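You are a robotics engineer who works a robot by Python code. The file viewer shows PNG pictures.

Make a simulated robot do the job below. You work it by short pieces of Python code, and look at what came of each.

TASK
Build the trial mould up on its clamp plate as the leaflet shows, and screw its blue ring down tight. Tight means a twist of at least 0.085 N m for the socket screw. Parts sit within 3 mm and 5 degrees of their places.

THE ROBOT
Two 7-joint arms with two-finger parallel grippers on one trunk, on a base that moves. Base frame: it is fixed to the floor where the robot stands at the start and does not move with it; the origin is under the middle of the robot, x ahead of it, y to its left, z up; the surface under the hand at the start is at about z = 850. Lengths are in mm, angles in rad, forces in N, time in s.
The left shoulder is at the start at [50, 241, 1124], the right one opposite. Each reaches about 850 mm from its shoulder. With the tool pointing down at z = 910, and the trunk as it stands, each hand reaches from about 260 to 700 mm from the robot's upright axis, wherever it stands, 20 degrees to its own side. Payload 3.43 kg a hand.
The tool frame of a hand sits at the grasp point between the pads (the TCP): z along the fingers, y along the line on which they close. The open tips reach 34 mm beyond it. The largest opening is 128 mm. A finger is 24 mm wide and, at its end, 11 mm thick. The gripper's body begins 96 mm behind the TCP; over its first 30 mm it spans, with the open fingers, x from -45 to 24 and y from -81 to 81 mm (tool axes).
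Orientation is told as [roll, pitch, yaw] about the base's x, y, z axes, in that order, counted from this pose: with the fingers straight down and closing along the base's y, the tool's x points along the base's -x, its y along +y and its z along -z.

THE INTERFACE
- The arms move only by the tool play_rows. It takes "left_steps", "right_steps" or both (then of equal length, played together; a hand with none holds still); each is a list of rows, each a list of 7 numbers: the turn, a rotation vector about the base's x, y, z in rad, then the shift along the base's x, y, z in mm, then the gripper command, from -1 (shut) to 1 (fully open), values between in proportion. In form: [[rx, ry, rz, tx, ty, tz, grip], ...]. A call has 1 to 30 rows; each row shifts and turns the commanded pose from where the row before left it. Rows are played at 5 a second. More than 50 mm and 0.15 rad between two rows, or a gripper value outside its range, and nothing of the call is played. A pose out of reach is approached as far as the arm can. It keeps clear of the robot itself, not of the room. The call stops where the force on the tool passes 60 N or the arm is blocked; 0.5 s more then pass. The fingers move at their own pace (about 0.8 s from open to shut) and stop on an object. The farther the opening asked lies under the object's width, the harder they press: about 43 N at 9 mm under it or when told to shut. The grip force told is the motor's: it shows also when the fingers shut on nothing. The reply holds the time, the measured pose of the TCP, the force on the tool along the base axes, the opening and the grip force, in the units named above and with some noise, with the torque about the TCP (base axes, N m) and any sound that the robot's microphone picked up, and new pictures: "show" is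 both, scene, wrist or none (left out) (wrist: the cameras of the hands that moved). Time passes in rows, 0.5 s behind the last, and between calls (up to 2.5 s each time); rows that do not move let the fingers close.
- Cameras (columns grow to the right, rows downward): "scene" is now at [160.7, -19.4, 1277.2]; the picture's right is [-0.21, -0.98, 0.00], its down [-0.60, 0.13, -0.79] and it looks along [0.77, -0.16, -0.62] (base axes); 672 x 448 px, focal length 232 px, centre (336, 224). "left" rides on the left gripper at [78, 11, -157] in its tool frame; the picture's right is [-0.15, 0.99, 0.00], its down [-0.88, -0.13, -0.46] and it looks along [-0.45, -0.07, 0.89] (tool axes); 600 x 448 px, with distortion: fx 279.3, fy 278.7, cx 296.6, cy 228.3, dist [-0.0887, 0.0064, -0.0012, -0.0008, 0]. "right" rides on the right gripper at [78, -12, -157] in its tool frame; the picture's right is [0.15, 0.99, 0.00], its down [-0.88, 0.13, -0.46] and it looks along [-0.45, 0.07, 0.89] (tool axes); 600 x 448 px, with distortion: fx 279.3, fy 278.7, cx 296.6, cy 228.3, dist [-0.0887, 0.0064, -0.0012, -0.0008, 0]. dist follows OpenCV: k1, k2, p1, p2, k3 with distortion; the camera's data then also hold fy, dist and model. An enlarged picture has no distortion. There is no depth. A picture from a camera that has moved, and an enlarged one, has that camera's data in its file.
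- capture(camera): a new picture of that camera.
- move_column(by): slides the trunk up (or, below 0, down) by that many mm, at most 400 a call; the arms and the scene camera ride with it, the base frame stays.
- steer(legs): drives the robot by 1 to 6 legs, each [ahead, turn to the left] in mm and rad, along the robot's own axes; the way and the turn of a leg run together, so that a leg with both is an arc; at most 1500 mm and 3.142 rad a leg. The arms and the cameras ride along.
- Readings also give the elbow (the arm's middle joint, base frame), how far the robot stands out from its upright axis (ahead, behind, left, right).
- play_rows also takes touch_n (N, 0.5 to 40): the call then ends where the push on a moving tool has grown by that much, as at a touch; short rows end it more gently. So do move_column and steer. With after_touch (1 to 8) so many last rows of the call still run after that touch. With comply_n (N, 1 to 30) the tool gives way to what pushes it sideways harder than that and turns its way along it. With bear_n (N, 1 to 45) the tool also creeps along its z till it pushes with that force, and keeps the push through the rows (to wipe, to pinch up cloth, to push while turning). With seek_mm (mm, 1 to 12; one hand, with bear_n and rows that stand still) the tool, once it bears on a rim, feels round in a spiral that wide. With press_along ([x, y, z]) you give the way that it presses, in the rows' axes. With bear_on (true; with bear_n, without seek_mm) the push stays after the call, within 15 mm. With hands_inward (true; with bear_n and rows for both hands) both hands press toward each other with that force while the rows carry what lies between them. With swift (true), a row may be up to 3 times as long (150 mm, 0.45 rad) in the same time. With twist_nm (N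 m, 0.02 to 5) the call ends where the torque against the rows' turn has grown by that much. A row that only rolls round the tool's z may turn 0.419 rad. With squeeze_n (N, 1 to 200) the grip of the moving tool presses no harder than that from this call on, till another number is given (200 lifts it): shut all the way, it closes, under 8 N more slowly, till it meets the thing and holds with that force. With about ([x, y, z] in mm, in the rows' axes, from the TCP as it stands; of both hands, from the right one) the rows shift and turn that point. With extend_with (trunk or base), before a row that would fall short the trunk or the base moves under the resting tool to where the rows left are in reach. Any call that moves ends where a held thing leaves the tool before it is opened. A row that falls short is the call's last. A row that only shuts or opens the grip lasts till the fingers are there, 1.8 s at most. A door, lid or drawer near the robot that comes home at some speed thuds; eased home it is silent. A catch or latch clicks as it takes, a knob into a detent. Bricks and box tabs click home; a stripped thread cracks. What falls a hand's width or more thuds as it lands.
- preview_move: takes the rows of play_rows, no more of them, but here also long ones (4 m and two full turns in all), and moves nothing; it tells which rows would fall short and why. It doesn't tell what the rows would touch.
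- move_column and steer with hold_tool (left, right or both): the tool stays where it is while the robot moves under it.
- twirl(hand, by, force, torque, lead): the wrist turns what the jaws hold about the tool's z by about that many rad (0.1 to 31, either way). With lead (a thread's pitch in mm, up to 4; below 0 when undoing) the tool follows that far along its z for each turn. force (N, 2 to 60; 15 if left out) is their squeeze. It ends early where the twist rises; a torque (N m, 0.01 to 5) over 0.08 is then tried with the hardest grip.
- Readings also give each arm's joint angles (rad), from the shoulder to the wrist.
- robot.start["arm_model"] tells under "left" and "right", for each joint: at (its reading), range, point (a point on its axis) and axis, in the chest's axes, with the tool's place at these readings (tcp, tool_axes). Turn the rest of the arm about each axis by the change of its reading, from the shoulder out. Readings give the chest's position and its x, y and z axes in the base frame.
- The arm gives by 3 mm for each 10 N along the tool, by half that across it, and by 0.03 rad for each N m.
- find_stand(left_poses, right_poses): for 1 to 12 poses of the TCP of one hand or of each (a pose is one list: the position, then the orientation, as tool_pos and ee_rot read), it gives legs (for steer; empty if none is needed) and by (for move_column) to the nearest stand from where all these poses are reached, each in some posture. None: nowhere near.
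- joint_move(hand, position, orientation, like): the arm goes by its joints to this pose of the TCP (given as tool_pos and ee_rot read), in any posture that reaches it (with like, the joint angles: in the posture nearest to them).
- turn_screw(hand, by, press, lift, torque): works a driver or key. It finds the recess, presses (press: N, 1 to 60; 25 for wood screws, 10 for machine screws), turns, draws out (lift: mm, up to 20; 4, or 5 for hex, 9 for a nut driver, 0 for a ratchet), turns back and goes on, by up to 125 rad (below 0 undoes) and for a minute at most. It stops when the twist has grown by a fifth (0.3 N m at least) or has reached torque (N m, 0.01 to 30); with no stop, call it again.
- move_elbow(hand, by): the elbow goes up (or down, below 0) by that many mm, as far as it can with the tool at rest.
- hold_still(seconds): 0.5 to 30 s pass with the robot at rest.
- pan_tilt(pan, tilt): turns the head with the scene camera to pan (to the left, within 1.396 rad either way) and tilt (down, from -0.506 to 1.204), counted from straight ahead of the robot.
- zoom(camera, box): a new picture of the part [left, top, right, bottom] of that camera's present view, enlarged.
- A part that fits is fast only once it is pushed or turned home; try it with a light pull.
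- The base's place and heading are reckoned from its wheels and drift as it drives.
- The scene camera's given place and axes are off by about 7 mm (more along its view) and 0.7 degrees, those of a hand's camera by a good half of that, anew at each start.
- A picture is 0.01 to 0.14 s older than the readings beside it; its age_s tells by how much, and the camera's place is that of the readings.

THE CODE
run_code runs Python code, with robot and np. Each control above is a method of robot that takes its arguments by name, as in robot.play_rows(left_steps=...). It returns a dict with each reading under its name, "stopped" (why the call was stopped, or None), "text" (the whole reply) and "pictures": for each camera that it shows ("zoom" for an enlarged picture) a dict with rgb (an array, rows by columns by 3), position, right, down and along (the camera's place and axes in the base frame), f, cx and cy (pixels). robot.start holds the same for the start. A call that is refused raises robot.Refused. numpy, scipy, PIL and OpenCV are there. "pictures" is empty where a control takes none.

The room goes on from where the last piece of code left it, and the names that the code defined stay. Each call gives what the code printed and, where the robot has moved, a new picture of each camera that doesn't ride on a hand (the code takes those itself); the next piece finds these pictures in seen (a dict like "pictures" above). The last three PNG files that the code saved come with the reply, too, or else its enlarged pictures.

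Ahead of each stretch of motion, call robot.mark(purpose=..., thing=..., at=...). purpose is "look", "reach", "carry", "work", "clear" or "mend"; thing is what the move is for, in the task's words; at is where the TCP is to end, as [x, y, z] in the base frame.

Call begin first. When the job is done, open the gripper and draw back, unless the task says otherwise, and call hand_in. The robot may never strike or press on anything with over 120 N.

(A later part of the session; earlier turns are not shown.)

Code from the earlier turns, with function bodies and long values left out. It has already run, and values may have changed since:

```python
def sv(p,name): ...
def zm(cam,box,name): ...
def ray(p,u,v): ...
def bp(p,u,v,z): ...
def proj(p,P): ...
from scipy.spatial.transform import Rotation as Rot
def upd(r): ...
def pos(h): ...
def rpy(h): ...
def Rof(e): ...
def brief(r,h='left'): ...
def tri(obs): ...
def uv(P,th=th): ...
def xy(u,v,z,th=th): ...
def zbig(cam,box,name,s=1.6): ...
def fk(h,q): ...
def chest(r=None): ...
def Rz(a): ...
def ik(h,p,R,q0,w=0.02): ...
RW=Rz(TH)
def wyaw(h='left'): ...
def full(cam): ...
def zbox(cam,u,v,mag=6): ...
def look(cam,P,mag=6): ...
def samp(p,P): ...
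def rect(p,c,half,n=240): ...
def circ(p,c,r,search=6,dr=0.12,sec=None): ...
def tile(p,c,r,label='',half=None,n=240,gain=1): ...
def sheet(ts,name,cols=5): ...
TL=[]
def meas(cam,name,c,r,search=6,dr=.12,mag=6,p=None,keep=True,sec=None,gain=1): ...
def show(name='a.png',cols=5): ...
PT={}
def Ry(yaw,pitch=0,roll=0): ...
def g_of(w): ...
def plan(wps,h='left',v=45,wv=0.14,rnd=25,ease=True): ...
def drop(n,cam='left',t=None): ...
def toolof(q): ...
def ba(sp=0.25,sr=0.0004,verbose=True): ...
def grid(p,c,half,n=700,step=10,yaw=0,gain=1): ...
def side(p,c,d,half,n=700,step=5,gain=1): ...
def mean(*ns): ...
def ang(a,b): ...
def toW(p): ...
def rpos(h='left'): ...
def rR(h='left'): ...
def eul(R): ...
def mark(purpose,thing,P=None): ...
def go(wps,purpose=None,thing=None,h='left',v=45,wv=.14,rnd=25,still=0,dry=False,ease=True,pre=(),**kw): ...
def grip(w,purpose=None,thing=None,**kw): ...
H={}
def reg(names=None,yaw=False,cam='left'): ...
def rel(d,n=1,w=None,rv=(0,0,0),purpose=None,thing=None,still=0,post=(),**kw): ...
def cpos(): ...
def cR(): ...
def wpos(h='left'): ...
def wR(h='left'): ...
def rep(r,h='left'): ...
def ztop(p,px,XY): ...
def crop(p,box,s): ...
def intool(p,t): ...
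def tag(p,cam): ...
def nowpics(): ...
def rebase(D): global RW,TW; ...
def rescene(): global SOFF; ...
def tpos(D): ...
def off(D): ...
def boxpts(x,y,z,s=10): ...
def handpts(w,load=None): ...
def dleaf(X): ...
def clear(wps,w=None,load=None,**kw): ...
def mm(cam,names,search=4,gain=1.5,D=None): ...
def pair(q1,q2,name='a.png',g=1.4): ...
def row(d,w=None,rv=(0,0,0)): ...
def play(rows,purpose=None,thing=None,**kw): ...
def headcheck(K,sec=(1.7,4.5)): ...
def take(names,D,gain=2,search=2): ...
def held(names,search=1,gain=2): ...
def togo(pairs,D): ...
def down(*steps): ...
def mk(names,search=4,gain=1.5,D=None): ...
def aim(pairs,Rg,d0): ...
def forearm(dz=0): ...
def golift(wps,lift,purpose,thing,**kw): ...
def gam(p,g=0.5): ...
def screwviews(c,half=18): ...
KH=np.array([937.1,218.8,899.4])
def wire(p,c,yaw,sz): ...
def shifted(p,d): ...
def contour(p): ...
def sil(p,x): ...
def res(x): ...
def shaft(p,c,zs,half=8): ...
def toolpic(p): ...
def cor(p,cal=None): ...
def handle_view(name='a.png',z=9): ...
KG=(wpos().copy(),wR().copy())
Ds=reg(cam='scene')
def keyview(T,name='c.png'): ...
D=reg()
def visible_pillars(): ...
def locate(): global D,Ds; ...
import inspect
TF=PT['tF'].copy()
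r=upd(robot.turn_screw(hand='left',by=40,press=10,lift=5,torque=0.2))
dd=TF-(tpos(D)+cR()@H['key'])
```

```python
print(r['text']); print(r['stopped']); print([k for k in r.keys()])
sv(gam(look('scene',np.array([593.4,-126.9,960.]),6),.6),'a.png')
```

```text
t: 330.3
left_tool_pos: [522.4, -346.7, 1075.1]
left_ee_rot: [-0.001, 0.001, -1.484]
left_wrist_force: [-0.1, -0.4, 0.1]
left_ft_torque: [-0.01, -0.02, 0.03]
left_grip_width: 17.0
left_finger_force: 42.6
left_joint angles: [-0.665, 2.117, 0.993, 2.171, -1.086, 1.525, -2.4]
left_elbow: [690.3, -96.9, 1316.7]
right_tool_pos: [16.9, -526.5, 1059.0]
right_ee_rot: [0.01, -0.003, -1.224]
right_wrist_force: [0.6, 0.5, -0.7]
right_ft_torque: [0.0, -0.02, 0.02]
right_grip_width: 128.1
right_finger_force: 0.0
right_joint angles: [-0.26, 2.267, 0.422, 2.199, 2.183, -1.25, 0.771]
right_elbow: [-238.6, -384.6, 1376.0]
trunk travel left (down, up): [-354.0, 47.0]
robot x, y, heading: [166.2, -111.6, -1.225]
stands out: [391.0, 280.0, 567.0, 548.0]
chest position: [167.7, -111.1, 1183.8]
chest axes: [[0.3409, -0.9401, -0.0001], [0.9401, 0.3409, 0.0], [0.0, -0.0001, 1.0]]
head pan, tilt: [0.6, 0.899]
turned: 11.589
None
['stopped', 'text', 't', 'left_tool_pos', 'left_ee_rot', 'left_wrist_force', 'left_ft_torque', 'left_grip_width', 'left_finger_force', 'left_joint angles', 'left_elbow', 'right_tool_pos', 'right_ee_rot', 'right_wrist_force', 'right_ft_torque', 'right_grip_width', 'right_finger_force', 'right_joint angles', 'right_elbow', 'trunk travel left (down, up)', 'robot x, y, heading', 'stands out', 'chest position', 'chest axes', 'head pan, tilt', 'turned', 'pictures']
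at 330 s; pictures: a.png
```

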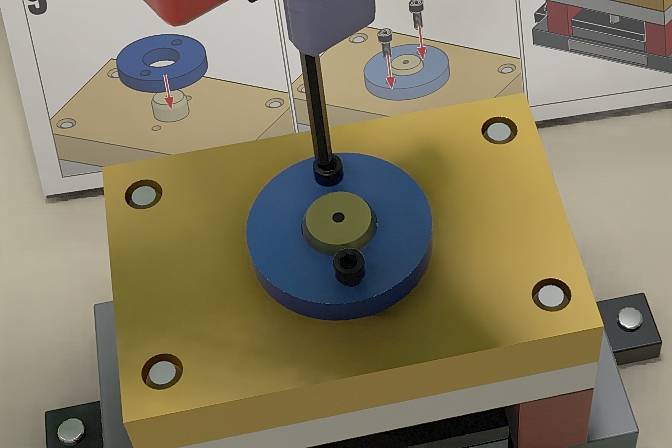

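```python
TF[2]=964.3
mark('work','far socket screw',wpos()+[0,-1,-4])
r=upd(robot.turn_screw(hand='left',by=20,press=10,lift=5,torque=0.2)); rep(r); print(r['stopped'])
locate(); dd=TF-(tpos(D)+cR()@H['key']); print(dd)
keyview(TF)
```

```text
t 342.4 | cam [ 613.77 -126.37 1067.86] [-0.002   0.0008  1.2489] read [ 613.5 -124.8 1068.4] [-0.001 -0.001  1.251] 
    F [-0.8  0.   0.8] T [-0.04  0.01 -0.01] w 17.0 gf 43.0 q [-0.5   2.2   0.77  2.18 -1.03  1.4  -0.11] elb [ 658.  169. 1346.] chz 1184.8
    turned: 1.396
    stopped: the twist has grown
the twist has grown
left pNL [558.48 -63.37 947.25] r 4.09 in 1.00
left pNR [ 557.32 -187.72  947.23] r 4.07 in 1.00
left pFR [ 627.4  -188.36  947.25] r 4.08 in 1.00
reg [ 0.6522 -0.7665 -0.4717  0.0008] res [0.7 0.1 0.7]
scene pNL [558.92 -64.54 947.25] r 4.10 in 0.99
scene pNR [ 558.02 -188.58  947.23] r 4.13 in 0.96
scene pFL [628.99 -64.99 947.26] r 4.12 in 0.97
scene pFR [ 628.1  -189.09  947.25] r 4.13 in 0.99
reg [ 0.0626  0.0132 -0.0003 -0.0001] res [0.  0.1 0.1 0.1]
[-0.3697 -0.0802  2.7072]
at 342 s; pictures: scene, c.png
```

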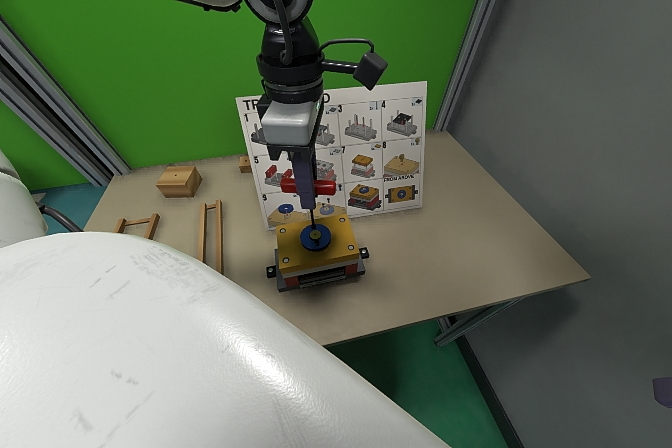

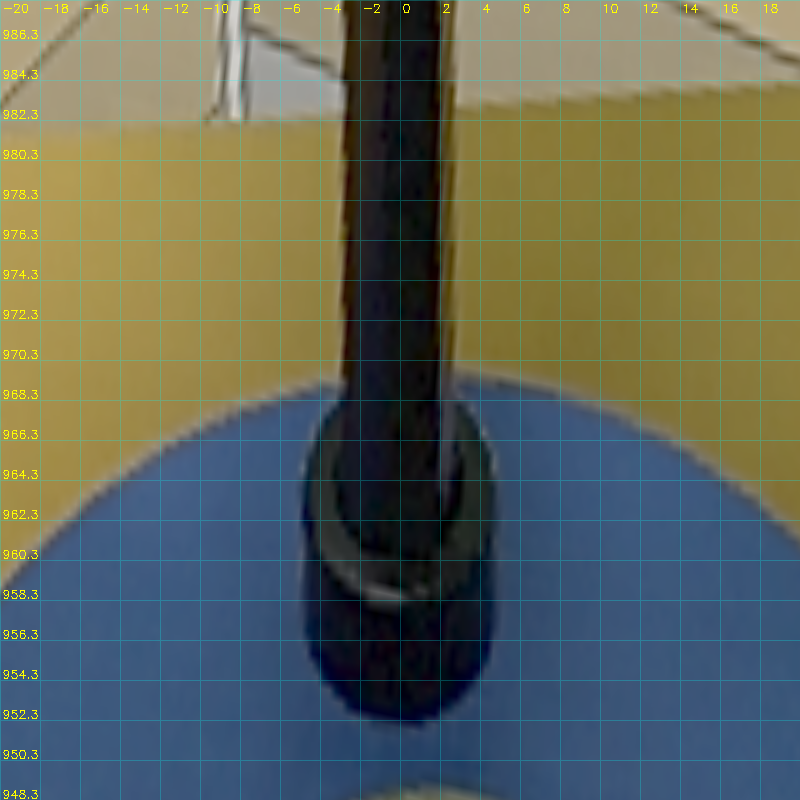

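```python
mark('work','far socket screw')
y0=eul(cR())[2]
r=upd(robot.play_rows(left_steps=[[0,0,-0.007,0,0,0,-1]]*28,twist_nm=0.14)); rep(r); print(eul(cR())[2]-y0)
```

```text
t 348.0 | cam [ 613.87 -126.26 1067.61] [0.003  0.0033 1.0905] read [ 614.1 -124.9 1068.3] [0.003 0.002 1.091] 
    F [-0.2  0.7  0.8] T [-0.03  0.02  0.09] w 17.0 gf 43.5 q [-0.52  2.19  0.78  2.18 -1.04  1.41 -0.27] elb [ 663.  167. 1343.] chz 1185.0
    stopped in row 25 (left hand): the torque grew by the amount asked; the commanded pose is now the measured one
-0.15843738017701092
at 348 s; pictures: scene
```

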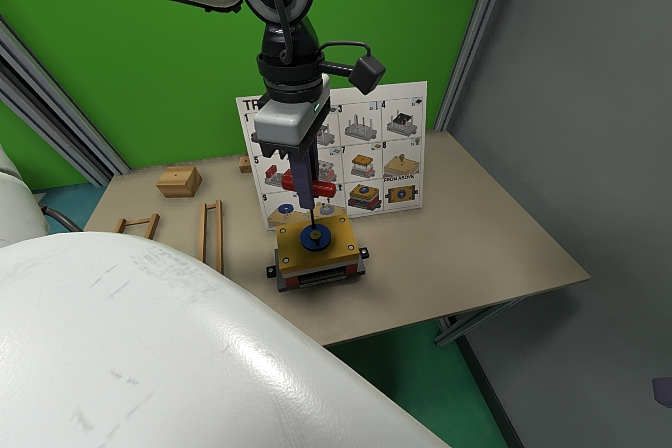

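```python
locate()
TN=PT['tN'].copy()
p0=wpos(); 
Rt=Ry(1.2)
tgt=TN+[0,0,6.0]-Rt@H['key']+off(D)
print(p0,tgt)
mark('reach','near socket screw',tgt)
pre=[[0,0,0.06,0,0,0,-1],[0,0,0.01,0,0,2.0,-1],[0,0,0,0,0,4.0,-1]]
rv=Rot.from_matrix(Rt@(Rz(0.07)@wR()).T).as_rotvec()
d=tgt-(p0+[0,0,6])
def rw(dv,rv_): return [float(x) for x in np.r_[RW@np.array(rv_,float),RW@np.array(dv,float),-1]]
fr=[0.03,0.17,0.3,0.27,0.15,0.06,0.02]; zz=[6,3,0,0,0,0,0]; zz[4]=(d[2]-9)*.4; zz[5]=(d[2]-9)*.4; zz[6]=(d[2]-9)*.2
rows=pre+[rw([d[0]*f,d[1]*f,z],rv*f) for f,z in zip(fr,zz)]
r=upd(robot.play_rows(left_steps=rows)); rep(r)
locate(); dd=TN-(tpos(D)+cR()@H['key']); print(dd)
keyview(TN)
```

```text
left pNL [557.95 -63.33 947.25] r 4.09 in 1.00
left pNR [ 556.97 -187.59  947.23] r 4.08 in 1.00
left pFR [ 627.07 -188.17  947.25] r 4.07 in 1.00
reg [ 1.0722 -0.9323 -0.3806  0.0003] res [0.3 0.1 0.3]
scene pNL [558.97 -64.5  947.25] r 4.09 in 0.99
scene pNR [ 558.06 -188.58  947.23] r 4.13 in 0.97
scene pFL [629.13 -64.95 947.26] r 4.14 in 0.99
scene pFR [ 628.17 -189.03  947.25] r 4.12 in 0.96
reg [ 0.0465 -0.0248 -0.0852 -0.0001] res [0.1 0.1 0.1 0.1]
[ 614.0039 -125.3824 1068.06  ] [ 571.5661 -125.199  1080.8262]
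t 350.2 | cam [ 573.53 -126.79 1080.93] [ 0.0074 -0.0001  1.1917] read [ 573.6 -127.  1082.5] [0.004 0.003 1.192] 
    F [-0.1  0.9 -0.3] T [-0.01  0.02  0.03] w 17.0 gf 43.2 q [-0.46  2.26  0.82  2.25 -0.94  1.37 -0.07] elb [ 651.  160. 1365.] chz 1185.0
left pNR [ 557.27 -187.65  947.23] r 4.08 in 1.00
left pFR [ 627.25 -188.24  947.25] r 4.08 in 1.00
reg [ 0.7553 -0.8678  0.2955  0.0001] res [0.3 0.2]
scene pNL [558.99 -64.5  947.25] r 4.12 in 1.00
scene pNR [ 558.09 -188.6   947.23] r 4.14 in 0.99
scene pFL [629.17 -64.98 947.26] r 4.13 in 1.00
scene pFR [ 628.24 -189.05  947.25] r 4.12 in 0.96
reg [ 0.03   -0.008  -0.1131 -0.0001] res [0.1 0.1 0.  0.1]
[-1.0649  0.3529 -7.2241]
at 350 s; pictures: scene, c.png
```

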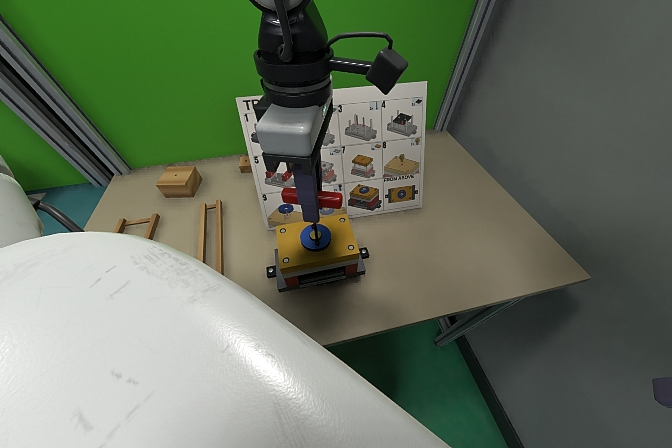

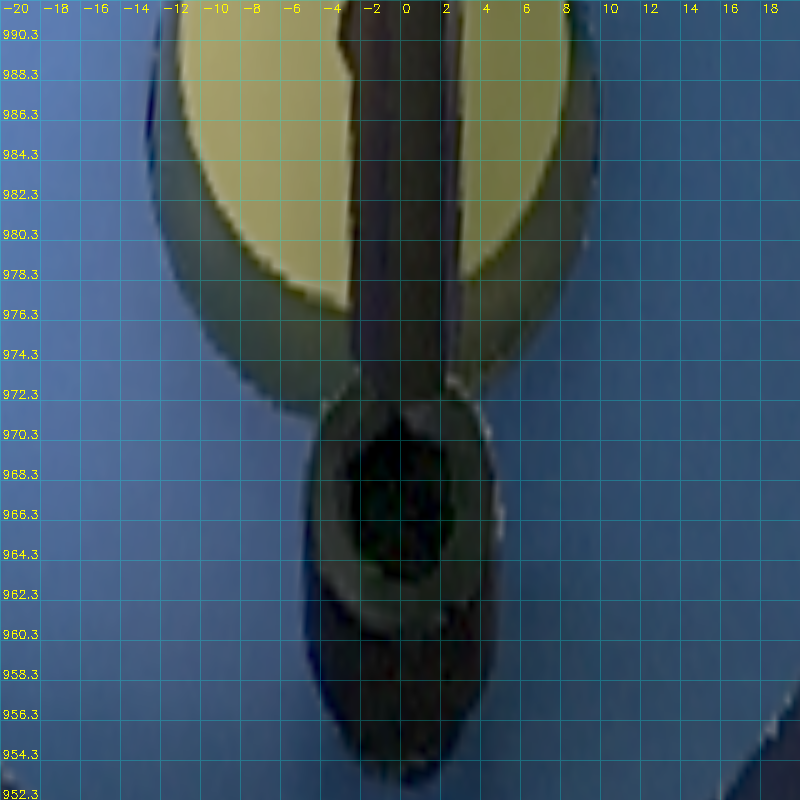

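```python
TN=PT['tN']+[-0.5,0,0]
r=rel(np.array([-1.0,0.3,-1.5]),1,w=0,purpose='work',thing='near socket screw')
locate(); dd=TN-(tpos(D)+cR()@H['key']); print(dd)
keyview(TN,'a.png')
if np.hypot(*dd[:2])<1.3:
    mark('work','near socket screw',wpos()+[0,0,-8])
    r=upd(robot.turn_screw(hand='left',by=40,press=10,lift=5,torque=0.2)); rep(r); print(r['stopped'])
    locate(); dd=TN-(tpos(D)+cR()@H['key']); print(dd)
    keyview(TN)
```

```text
t 350.8 | cam [ 571.87 -125.63 1079.  ] [ 0.0002 -0.0013  1.1989] read [ 572.5 -125.9 1079.7] [ 0.    -0.002  1.199] 
    F [-0.3 -0.3 -0.1] T [ 0.02  0.02 -0.01] w 17.0 gf 43.1 q [-0.46  2.26  0.82  2.26 -0.95  1.36 -0.05] elb [ 651.  158. 1364.] chz 1185.0
left pNR [ 557.93 -187.17  947.23] r 4.07 in 1.00
left pFR [ 628.   -187.78  947.25] r 4.09 in 1.00
reg [ 0.1149 -1.3248  0.0026  0.0001] res [0.4 0.3]
scene pNL [559.05 -64.58 947.25] r 4.11 in 0.99
scene pNR [ 558.14 -188.63  947.23] r 4.13 in 1.00
scene pFL [629.19 -65.05 947.26] r 4.13 in 0.99
scene pFR [ 628.24 -189.12  947.25] r 4.12 in 0.97
reg [-0.0584  0.0581 -0.036  -0.    ] res [0.1 0.  0.  0. ]
[-0.0072 -0.1851 -4.9984]
t 405.0 | cam [ 571.76 -124.9  1078.24] [ 0.0006 -0.0045 -1.3106] read [ 570.8 -125.5 1079.2] [ 0.001 -0.004 -1.31 ] 
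    F [-0.  -0.8  0.3] T [-0.03  0.01  0.04] w 17.0 gf 43.0 q [-0.73  2.14  1.15  2.27 -1.05  1.54 -2.45] elb [ 682.  159. 1313.] chz 1185.2
    turned: 5.952
None
left pNL [559.5  -64.56 947.25] r 4.06 in 1.00
left pFL [629.3  -65.03 947.26] r 4.07 in 1.00
reg [-0.4266  0.0925  0.7566 -0.    ] res [0.4 0.3]
scene pNL [559.02 -64.54 947.25] r 4.10 in 0.99
scene pNR [ 558.13 -188.61  947.23] r 4.13 in 1.00
scene pFL [629.13 -64.98 947.26] r 4.13 in 0.94
scene pFR [ 628.21 -189.09  947.25] r 4.15 in 0.99
reg [-0.0052  0.0186 -0.0702 -0.0001] res [0.1 0.1 0.1 0. ]
[ 0.5211 -1.1908 -5.0019]
at 405 s; pictures: scene, a.png, c.png
```

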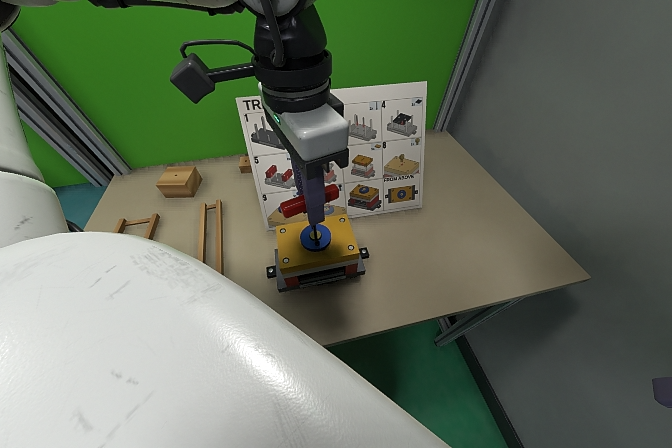

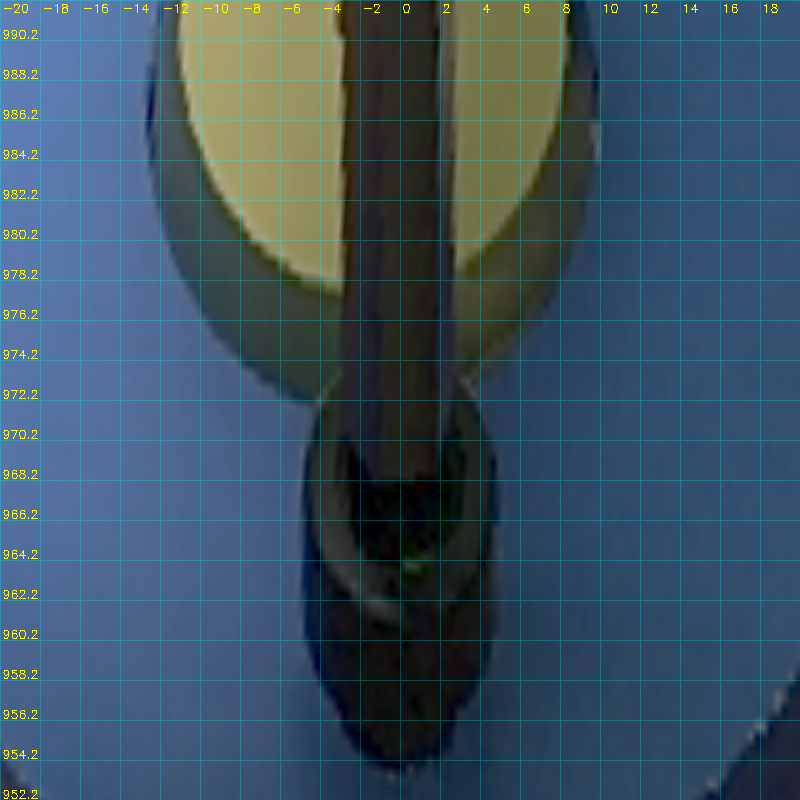

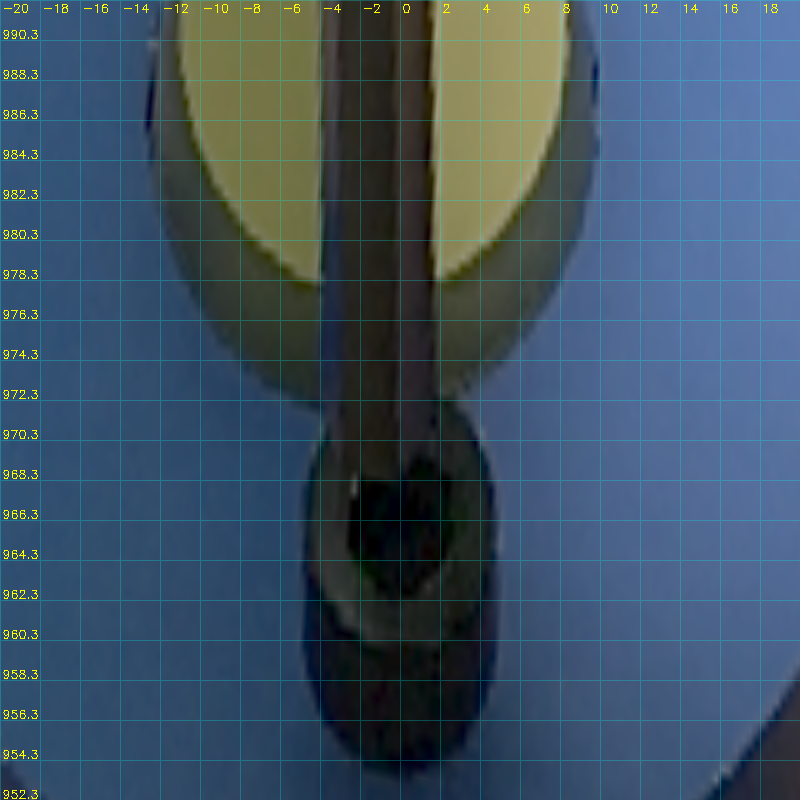

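```python
TN[2]=966.3
mark('work','near socket screw',wpos()+[0.5,-1,-9])
r=upd(robot.turn_screw(hand='left',by=40,press=10,lift=5,torque=0.2)); rep(r); print(r['stopped'])
TN[2]=964.3
locate(); dd=TN-(tpos(D)+cR()@H['key']); print(dd)
keyview(TN)
```

```text
t 454.8 | cam [ 572.99 -126.05 1068.21] [ 0.0002 -0.0001 -0.9324] read [ 572.1 -126.3 1067.1] [-0.003 -0.003 -0.932] 
    F [-0.2 -0.1  0.6] T [-0.01  0.01  0.01] w 17.0 gf 43.1 q [-0.72  2.15  1.08  2.28 -1.07  1.48 -2.08] elb [ 677.  159. 1322.] chz 1186.7
    turned: 16.668
    stopped: the twist has grown
the twist has grown
left pNL [560.02 -64.21 947.25] r 4.04 in 1.00
left pFL [630.34 -64.77 947.26] r 4.09 in 1.00
reg [-0.9975 -0.2975 -0.5664  0.0001] res [0.2 0.2]
scene pNL [559.   -64.59 947.25] r 4.10 in 0.94
scene pNR [ 558.11 -188.62  947.23] r 4.14 in 0.99
scene pFL [629.15 -65.05 947.26] r 4.13 in 0.97
scene pFR [ 628.19 -189.1   947.25] r 4.13 in 0.93
reg [-0.0362  0.0544 -0.0065 -0.0001] res [0.1 0.1 0.  0. ]
[-0.0813 -0.1537  2.4591]
at 455 s; pictures: scene, c.png
```

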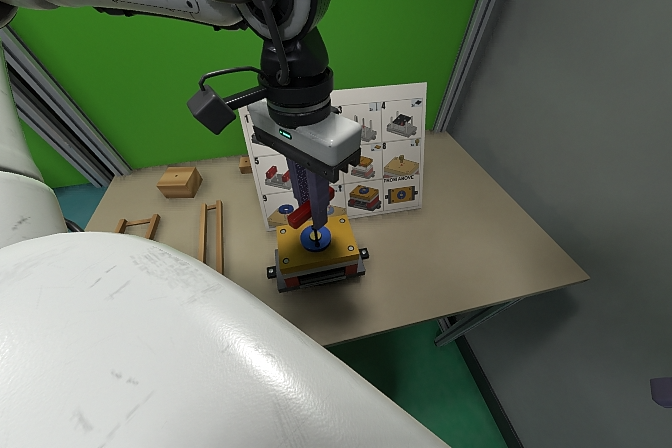

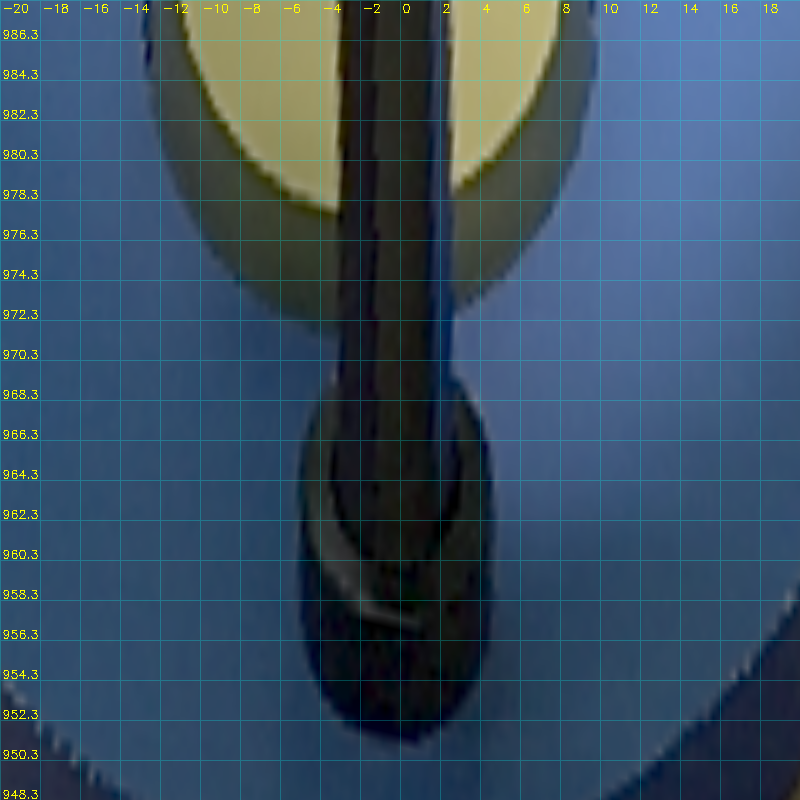

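```python
mark('work','near socket screw')
y0=eul(cR())[2]
r=upd(robot.play_rows(left_steps=[[0,0,-0.015,0,0,0,-1]]*4+[[0,0,-0.007,0,0,0,-1]]*24,twist_nm=0.14)); rep(r); print(eul(cR())[2]-y0)
print(KG, KH)
```

```text
t 458.5 | cam [ 571.29 -125.36 1066.91] [-0.0031  0.0016 -1.0583] read [ 572.5 -126.5 1067.1] [-0.001  0.    -1.058] 
    F [-0.5 -0.   0.1] T [0.03 0.03 0.12] w 17.0 gf 43.3 q [-0.73  2.15  1.09  2.28 -1.08  1.49 -2.21] elb [ 679.  155. 1316.] chz 1186.8
    stopped in row 16 (left hand): the torque grew by the amount asked; the commanded pose is now the measured one
-0.12585097661865308
(array([933.7467, 219.0733, 961.1085]), array([[ 0.978 , -0.2075,  0.0215],
       [-0.2076, -0.9782,  0.0002],
       [ 0.021 , -0.0047, -0.9998]])) [937.1 218.8 899.4]
at 458 s; pictures: scene
```

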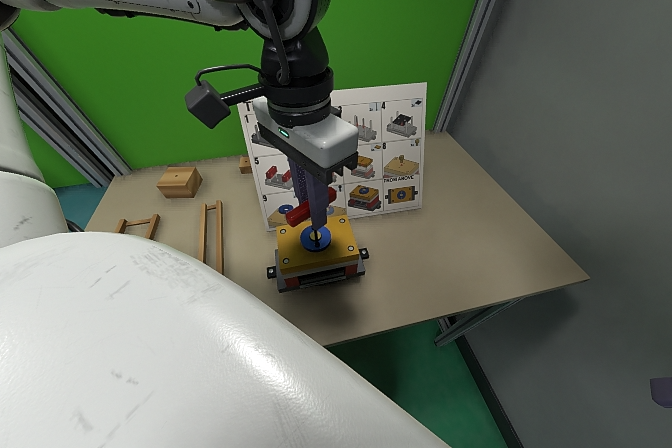

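```python
p0=wpos()
Rk=Ry(2.932)
A=np.array([936.0,219.2,1022.])
wps=[(p0+[0,0,32],-0.98,0),((600,-45,1102),0.45,0),((665,60,1098),1.6,0),((800,200,1085),2.45,0),(A+[-4,0,28],2.932,0),(A,Rk,0)]
clear(wps,17)
go(wps,dry=True)
print(len(plan(wps)[0]))
print({k:v for k,v in PT.items()})
```

```text
leaflet [ 138.  326.  680.   75. 1097.] wall 42.0
31 rows: every row is in reach
31
{'ejN': array([613.3277, 111.7417, 875.0873]), 'ejF': array([681.202 , 117.3432, 875.0899]), 'ejL': array([644.9822, 140.4833, 875.0948]), 'ejR': array([649.3213,  88.577 , 875.0751]), 'reN': array([743.0429, 122.4521, 872.2105]), 'reF': array([810.9439, 128.1758, 872.2074]), 'reL': array([774.8416, 151.2734, 872.2278]), 'reR': array([779.2023,  99.359 , 872.2058]), 'riC': array([527.3933, 104.574 , 873.3294]), 'riN': array([506.4697, 102.8195, 873.3231]), 'riF': array([548.3601, 106.2781, 873.3443]), 'coNR': array([589.0466, 252.5764, 881.3509]), 'coFR': array([659.2523, 251.4385, 881.3417]), 'coNL': array([591.0887, 376.739 , 881.359 ]), 'coFL': array([661.1763, 375.6418, 881.3508]), 'caNR': array([729.346 , 250.3893, 885.5709]), 'caNL': array([731.3451, 374.6483, 885.5762]), 'caFL': array([801.4135, 373.531 , 885.5848]), 'caC': array([765.3963, 311.8886, 885.5692]), 'pNL': array([558.9881, -64.5134, 947.2533]), 'pNR': array([ 558.052 , -188.5593,  947.2272]), 'gN': array([ 559.5985, -126.5271,  906.1927]), 'pFL': array([629.1044, -65.0076, 947.2585]), 'pFR': array([ 628.131 , -189.0566,  947.2533]), 'gF': array([ 627.66  , -126.9961,  906.2031]), 'kL': array([ 593.676 , -100.5265,  879.3482]), 'kR': array([ 593.4598, -152.5865,  879.3561]), 'caFR': array([799.4884, 249.2614, 885.5577]), 'caN': array([744.3902, 312.1761, 885.5711]), 'caF': array([786.4286, 311.5772, 885.5731]), 'r2R': array([909.2453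, 304.614 , 888.6478]), 'r2L': array([908.0186, 374.762 , 888.6544]), 'pinB': array([ 977.5815, -121.6201,  925.2395]), 'pinBh': array([ 977.8605, -121.8084,  876.2753]), 'pinA': array([981.1581, -81.8434, 925.2418]), 'pinAh': array([981.4318, -81.9372, 876.2747]), 'bush': array([984.9281, -42.0585, 890.5287]), 'scrA': array([992.2793,  33.2185, 886.5544]), 'scrB': array([988.9469,  -1.9355, 886.5796]), 'eR': array([ 593.5046, -153.0496,  933.8446]), 'eL': array([ 593.1608, -101.1027,  933.8446]), 's2R': array([958.3511, 306.5628, 888.65  ]), 's2L': array([959.7033, 376.6849, 888.65  ]), 'bR': array([ 592.3229, -233.4484,  864.2768]), 'bL': array([593.601 , -17.4061, 861.264 ]), 's1R': array([489.4103, 274.1517, 888.6   ]), 's1L': array([476.3912, 343.0338, 888.6   ]), 'mC': array([ 593.1648, -126.8782,  948.2   ]), 'mN': array([ 572.3064, -126.7402,  948.2   ]), 'mF': array([ 614.4291, -127.0412,  948.2   ]), 'bT': array([ 593.6811, -126.704 ,  962.2   ]), 'hN': array([ 572.4883, -126.7633,  958.1863]), 'hF': array([ 614.5931, -127.0193,  958.1863]), 'sA': array([991.539 ,  33.0878, 888.5   ]), 'tN': array([ 572.6144, -126.7332,  968.2   ]), 'tF': array([ 614.3237, -127.0726,  968.2   ]), 'hb': array([988.4659,  -1.9676, 876.28  ])}
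at 458 s; pictures: scene
```

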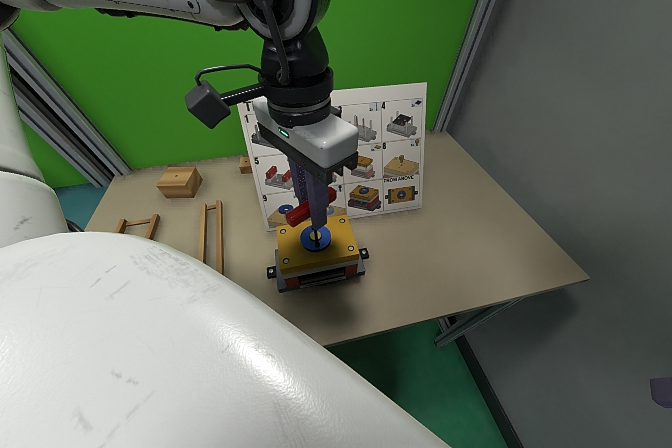

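```python
A=np.array([936.0,219.2,1016.])
mark('carry','hex key',A)
r=upd(robot.play_rows(left_steps=[[0,0,0.06,0,0,0,-1],[0,0,0.01,0,0,2.5,-1],[0,0,0,0,0,6.0,-1],[0,0,0.08,0,0,12.0,-1],[0,0,0.1,0,0,9.0,-1]])); rep(r)
wps=[((600,-45,1102),0.55,0),((665,60,1098),1.6,0),((800,200,1085),2.45,0),(A+[-4,0,32],2.932,0),(A,Rk,0)]
print(len(plan(wps)[0]))
r=go(wps,'carry','hex key')
ps=look('scene',KH+[0,0,5]); sv(gam(ps,.7),'a.png')
sheet([side(gam(ps,.7),KH+[0,0,4]-Ds[:3],None,20,n=800,step=2)],'c.png')
sv(full('left'),'b.png')
```

```text
t 459.8 | cam [ 572.32 -124.74 1097.75] [-0.0037 -0.0001 -0.8116] read [ 572.1 -124.8 1097.9] [-0.003 -0.002 -0.817] 
    F [ 0.   0.4 -0.8] T [ 0.01  0.01 -0.01] w 17.0 gf 43.7 q [-0.64  2.17  1.09  2.24 -0.99  1.53 -1.99] elb [ 669.  157. 1335.] chz 1186.8
29
t 466.7 | cam [ 936.81  217.73 1014.03] [-0.0037  0.0015  2.9363] read [ 935.4  218.1 1014.5] [-0.004  0.     2.937] 
    F [-0.7  0.3 -1.4] T [0.   0.   0.01] w 17.0 gf 43.1 q [ 0.01  1.89 -0.35  1.05 -1.13  1.45  0.03] elb [ 641.  266. 1279.] chz 1186.9
    err [-0.08 -1.23 -1.66] [ 0.0036 -0.0015  0.0045]
at 467 s; pictures: scene, a.png, c.png, b.png
```

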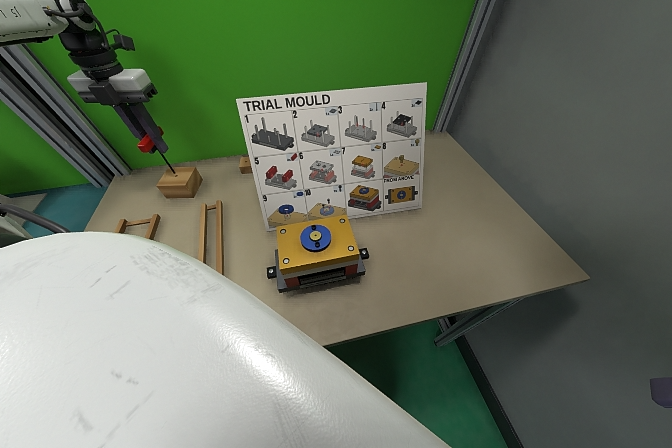

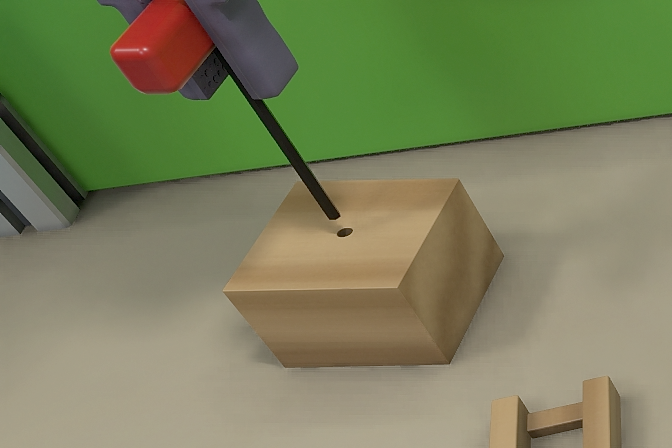

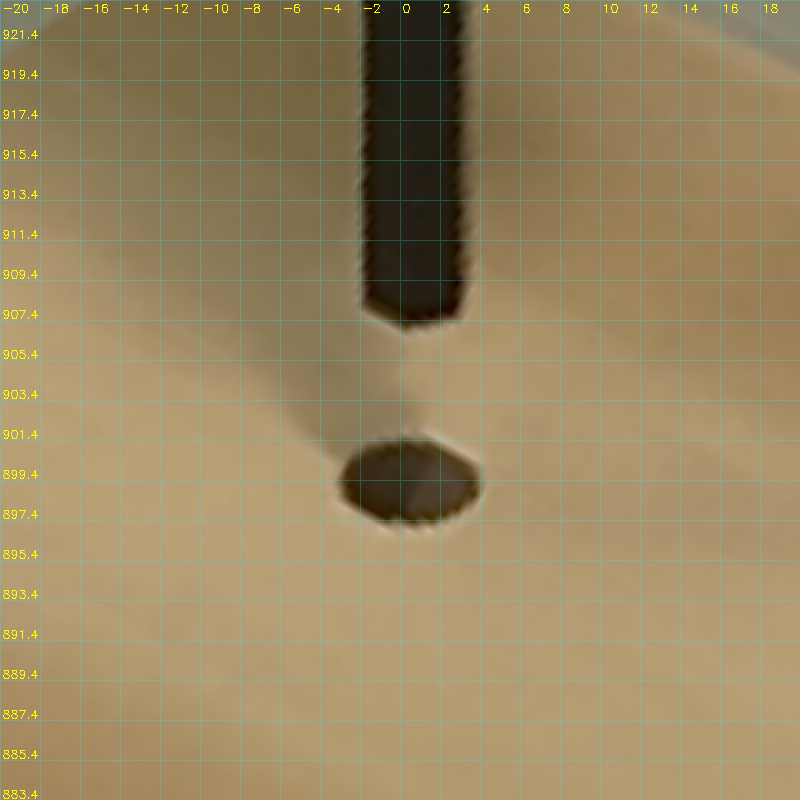

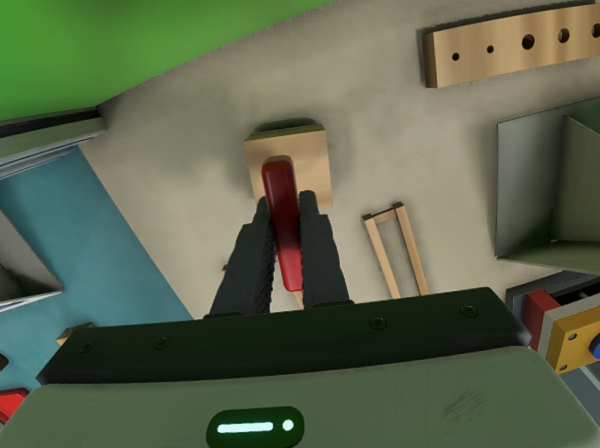

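```python
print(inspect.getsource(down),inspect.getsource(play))
mark('carry','hex key',np.array([936,218,961.]))
r=upd(robot.play_rows(left_steps=[[0,0,0,0,0,-z,-1] for z in (3,3,2,1.5,1.5,2,3,5,5,5,5,5,5,3,2,1,1)],touch_n=4)); rep(r)
ps=look('scene',KH+[0,0,15]); sv(gam(ps,.7),'a.png')
sheet([side(gam(ps,.7),KH+[0,0,4]-Ds[:3],None,20,n=800,step=2)],'c.png')
```

```text
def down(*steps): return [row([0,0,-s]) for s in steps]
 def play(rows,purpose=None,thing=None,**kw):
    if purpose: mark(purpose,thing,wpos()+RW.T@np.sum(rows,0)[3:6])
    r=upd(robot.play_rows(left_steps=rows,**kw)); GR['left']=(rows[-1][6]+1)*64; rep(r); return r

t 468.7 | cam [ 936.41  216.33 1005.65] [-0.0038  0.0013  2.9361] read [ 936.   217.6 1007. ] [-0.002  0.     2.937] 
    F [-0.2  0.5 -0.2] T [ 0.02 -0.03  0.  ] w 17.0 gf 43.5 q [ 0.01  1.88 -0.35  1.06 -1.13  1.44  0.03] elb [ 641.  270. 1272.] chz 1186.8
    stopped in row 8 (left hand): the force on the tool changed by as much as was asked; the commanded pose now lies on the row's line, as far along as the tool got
at 469 s; pictures: scene, a.png, c.png
```

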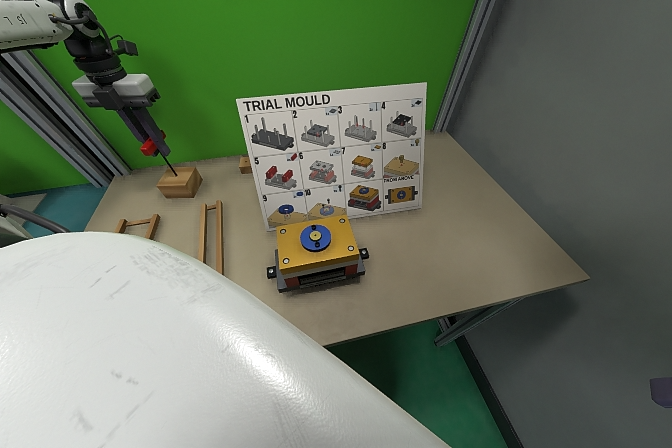

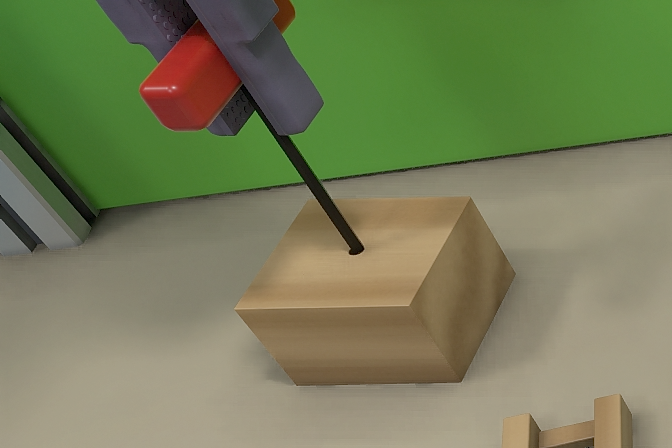

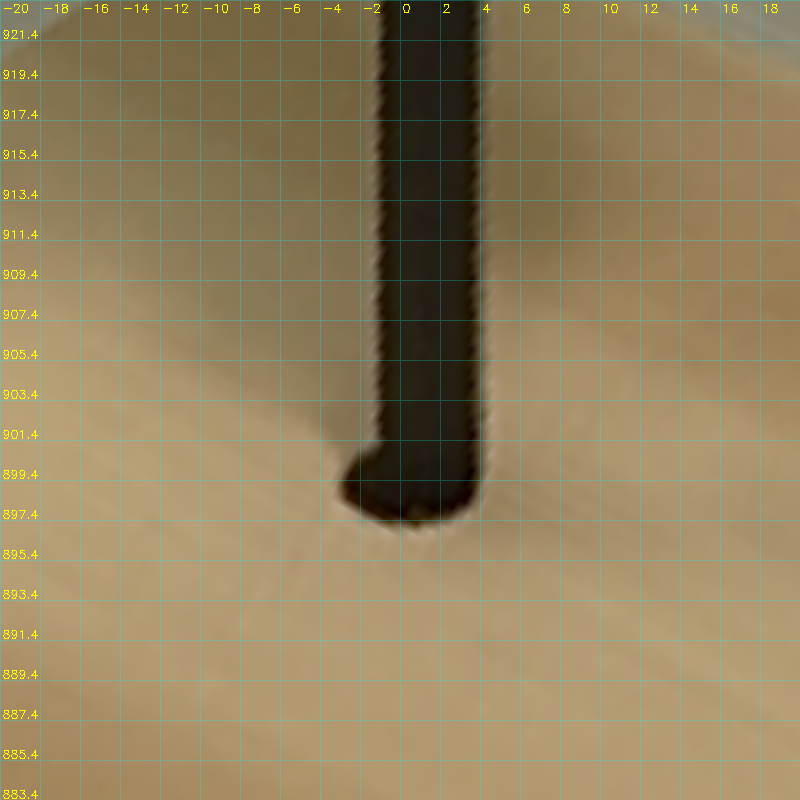

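```python
mark('carry','hex key',np.array([936,218,961.]))
r=play([row([0.2,1.0,0.3],0),row([0,0,-0.5],0)]+[row([0,0,-z],0) for z in (1,1.5,2,3,5,5,5,5,5,5,3,2,1,1,1)],touch_n=4)
ps=look('scene',KH+[0,0,15]); sv(gam(ps,.7),'a.png')
sheet([side(gam(ps,.7),KH+[0,0,4]-Ds[:3],None,20,n=800,step=2)],'c.png')
```

```text
t 473.1 | cam [935.57 218.14 961.88] [-0.0043  0.001   2.936 ] read [934.9 217.5 961.9] [-0.004  0.     2.937] 
    F [ 1.2 -0.3 -0.3] T [-0.02  0.01  0.01] w 17.0 gf 42.7 q [-0.01  1.82 -0.39  1.08 -1.16  1.35  0.04] elb [ 644.  270. 1251.] chz 1186.9
    stopped in row 17 (left hand): the force on the tool changed by as much as was asked; the commanded pose now lies on the row's line, as far along as the tool got
at 473 s; pictures: scene, a.png, c.png
```

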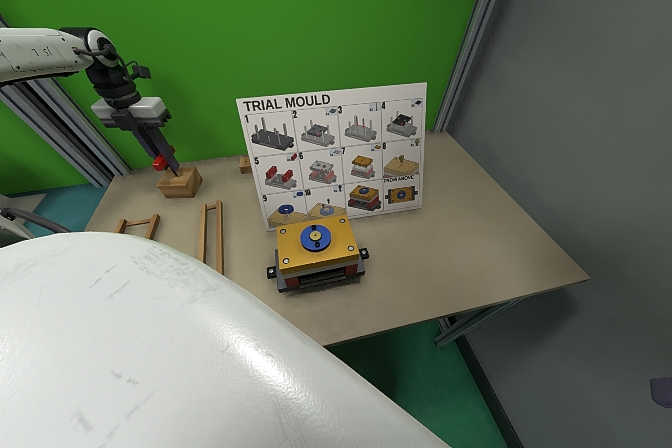

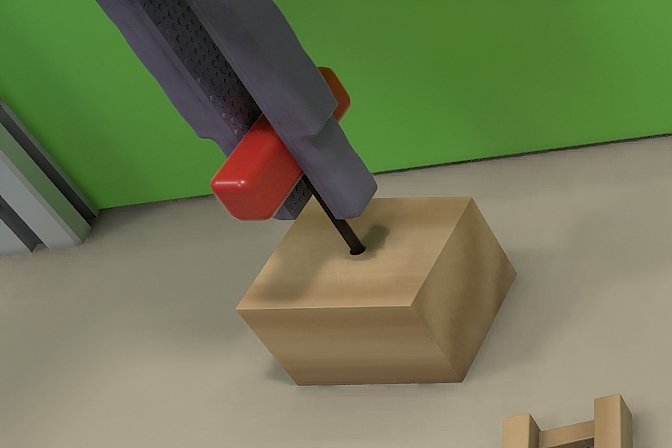

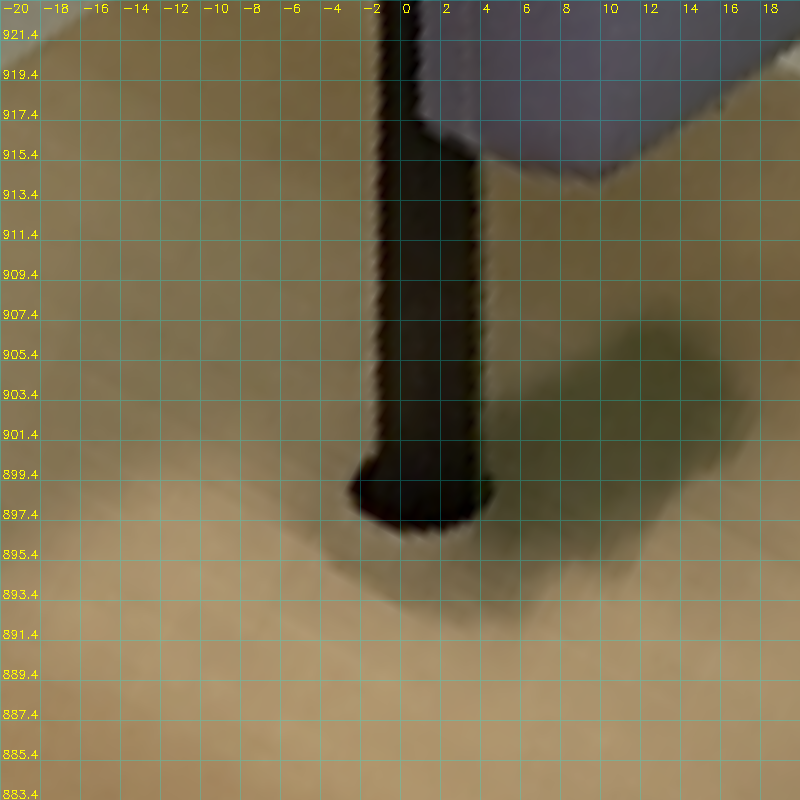

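```python
p0=wpos()
r=grip(48,'clear','hex key')
wps=[(p0+[0,0,85],None,48),((810,225,1105),2.75,70)]
clear(wps)
r=go(wps,'clear','hex key',v=35,rnd=20)
sv(gam(look('scene',KH+[0,0,25],5),.7),'a.png')
sv(gam(look('scene',np.array([585,-127,915.]),4.2),.7),'b.png')
sv(gam(look('scene',np.array([780,-228,975.]),2.8),.8),'c.png')
```

```text
t 473.9 | cam [935.55 218.12 961.78] [-0.0041  0.0009  2.9359] read [934.9 217.5 961.9] [-0.002  0.     2.936] 
    F [ 0.3 -0.3 -0.4] T [-0.01 -0.   -0.02] w 48.3 gf 0.0 q [-0.    1.82 -0.39  1.08 -1.16  1.35  0.04] elb [ 644.  270. 1251.] chz 1186.9
    left_mean force: [0.21, 0.1, 0.24]
leaflet [ 179.   89.  891.  220. 1067.] wall 43.0
t 476.1 | cam [ 809.91  227.09 1103.82] [0.0061 0.0054 2.7523] read [ 809.5  226.8 1105.2] [0.006 0.006 2.754] 
    F [ 1.2 -0.3 -0.5] T [-0.02  0.02  0.04] w 70.4 gf 0.1 q [ 0.61  2.29 -0.82  1.6  -0.99  1.49 -0.03] elb [ 524.  319. 1355.] chz 1186.9
    err [-0.33  1.88 -0.28] [-0.0077 -0.003   0.003 ]
at 476 s; pictures: scene, a.png, b.png, c.png
```

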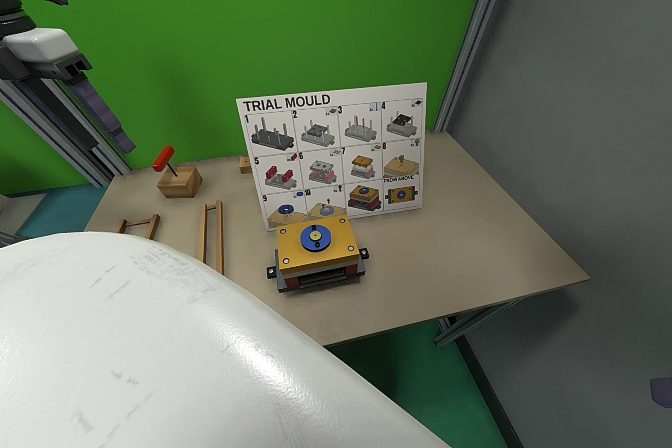

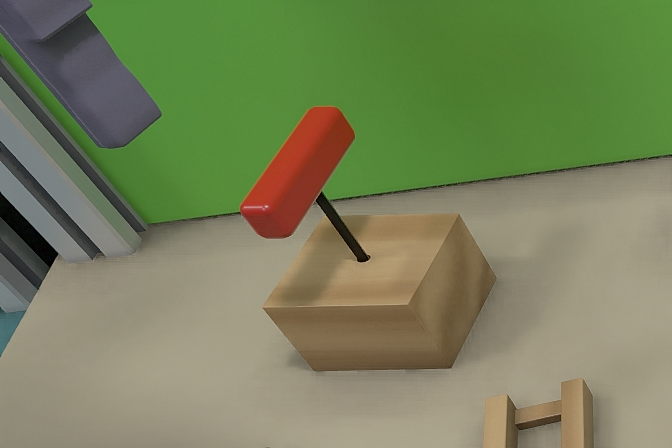

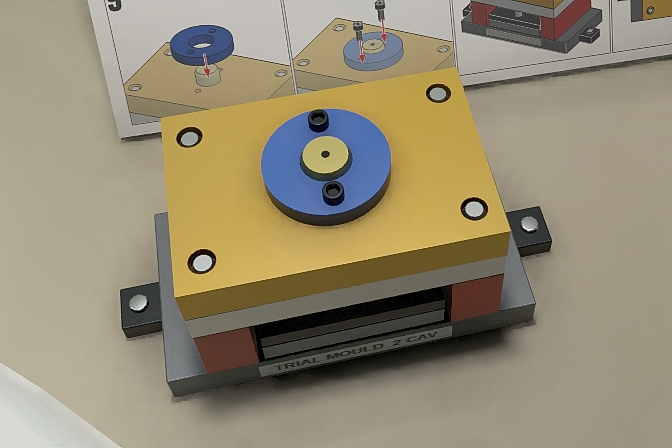

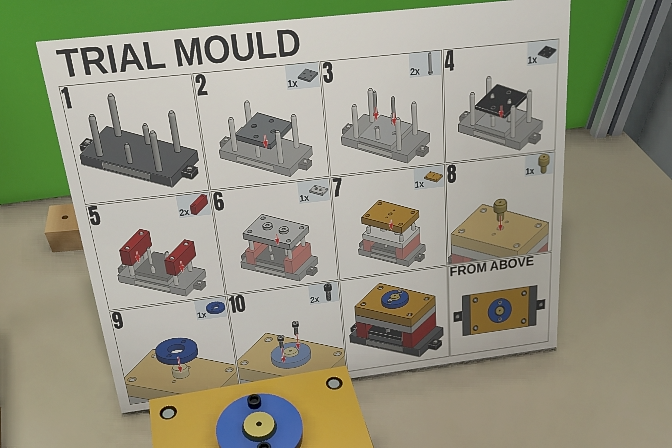

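```python
sv(gam(zbox('scene',384,196,6),.75),'a.png')
ps=look('scene',np.array([593.4,-126.9,960.]),6); sv(gam(ps,.6),'b.png')
mm('scene',['pNL','pNR','pFL','pFR'],2,gain=1); Ds=reg(cam='scene'); TL.clear()
sheet([side(gam(ps,.55),np.array([*PT[k][:2],962.2])-Ds[:3],None,12,n=480,step=2) for k in('mF','mN')],'c.png')
```

```text
scene pNL [559.   -64.5  947.25] r 4.14 in 1.00
scene pNR [ 558.13 -188.58  947.23] r 4.14 in 1.00
scene pFL [629.09 -64.97 947.26] r 4.14 in 0.97
scene pFR [ 628.21 -189.06  947.25] r 4.14 in 0.99
reg [ 0.0375 -0.0297 -0.057  -0.0001] res [0.1 0.1 0.1 0.1]
at 476 s; pictures: a.png, b.png, c.png
```

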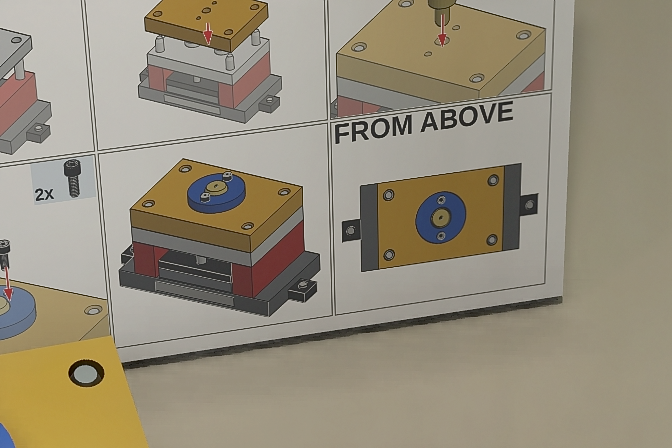

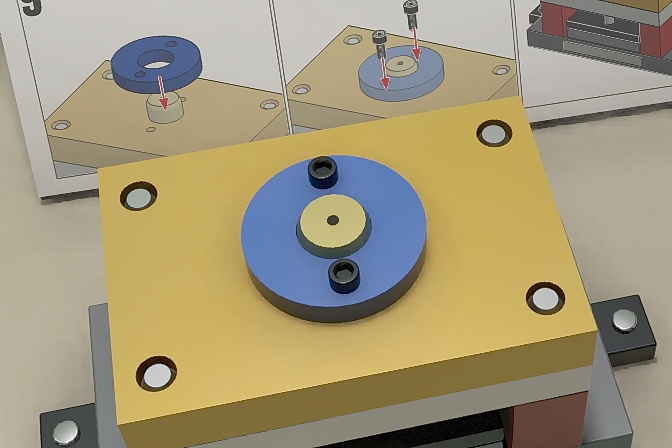

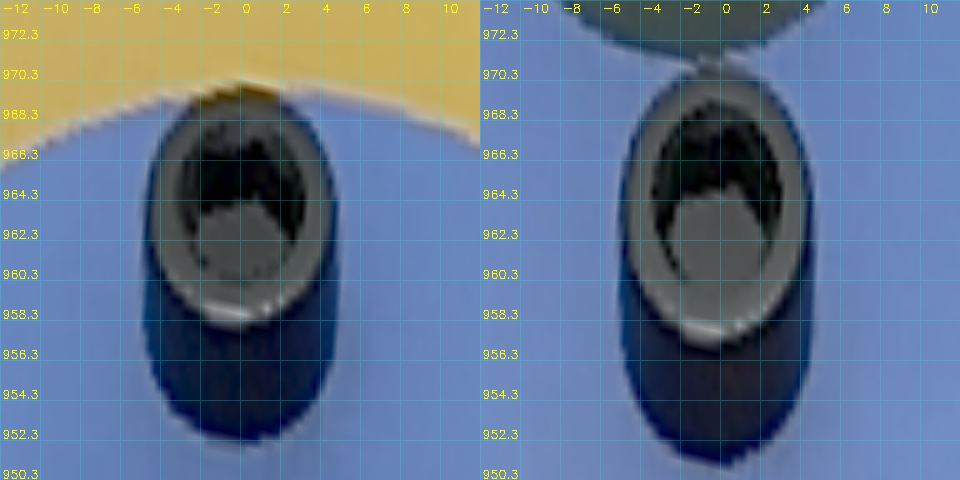

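Request:
hand_in()

```text
Handed in.
```

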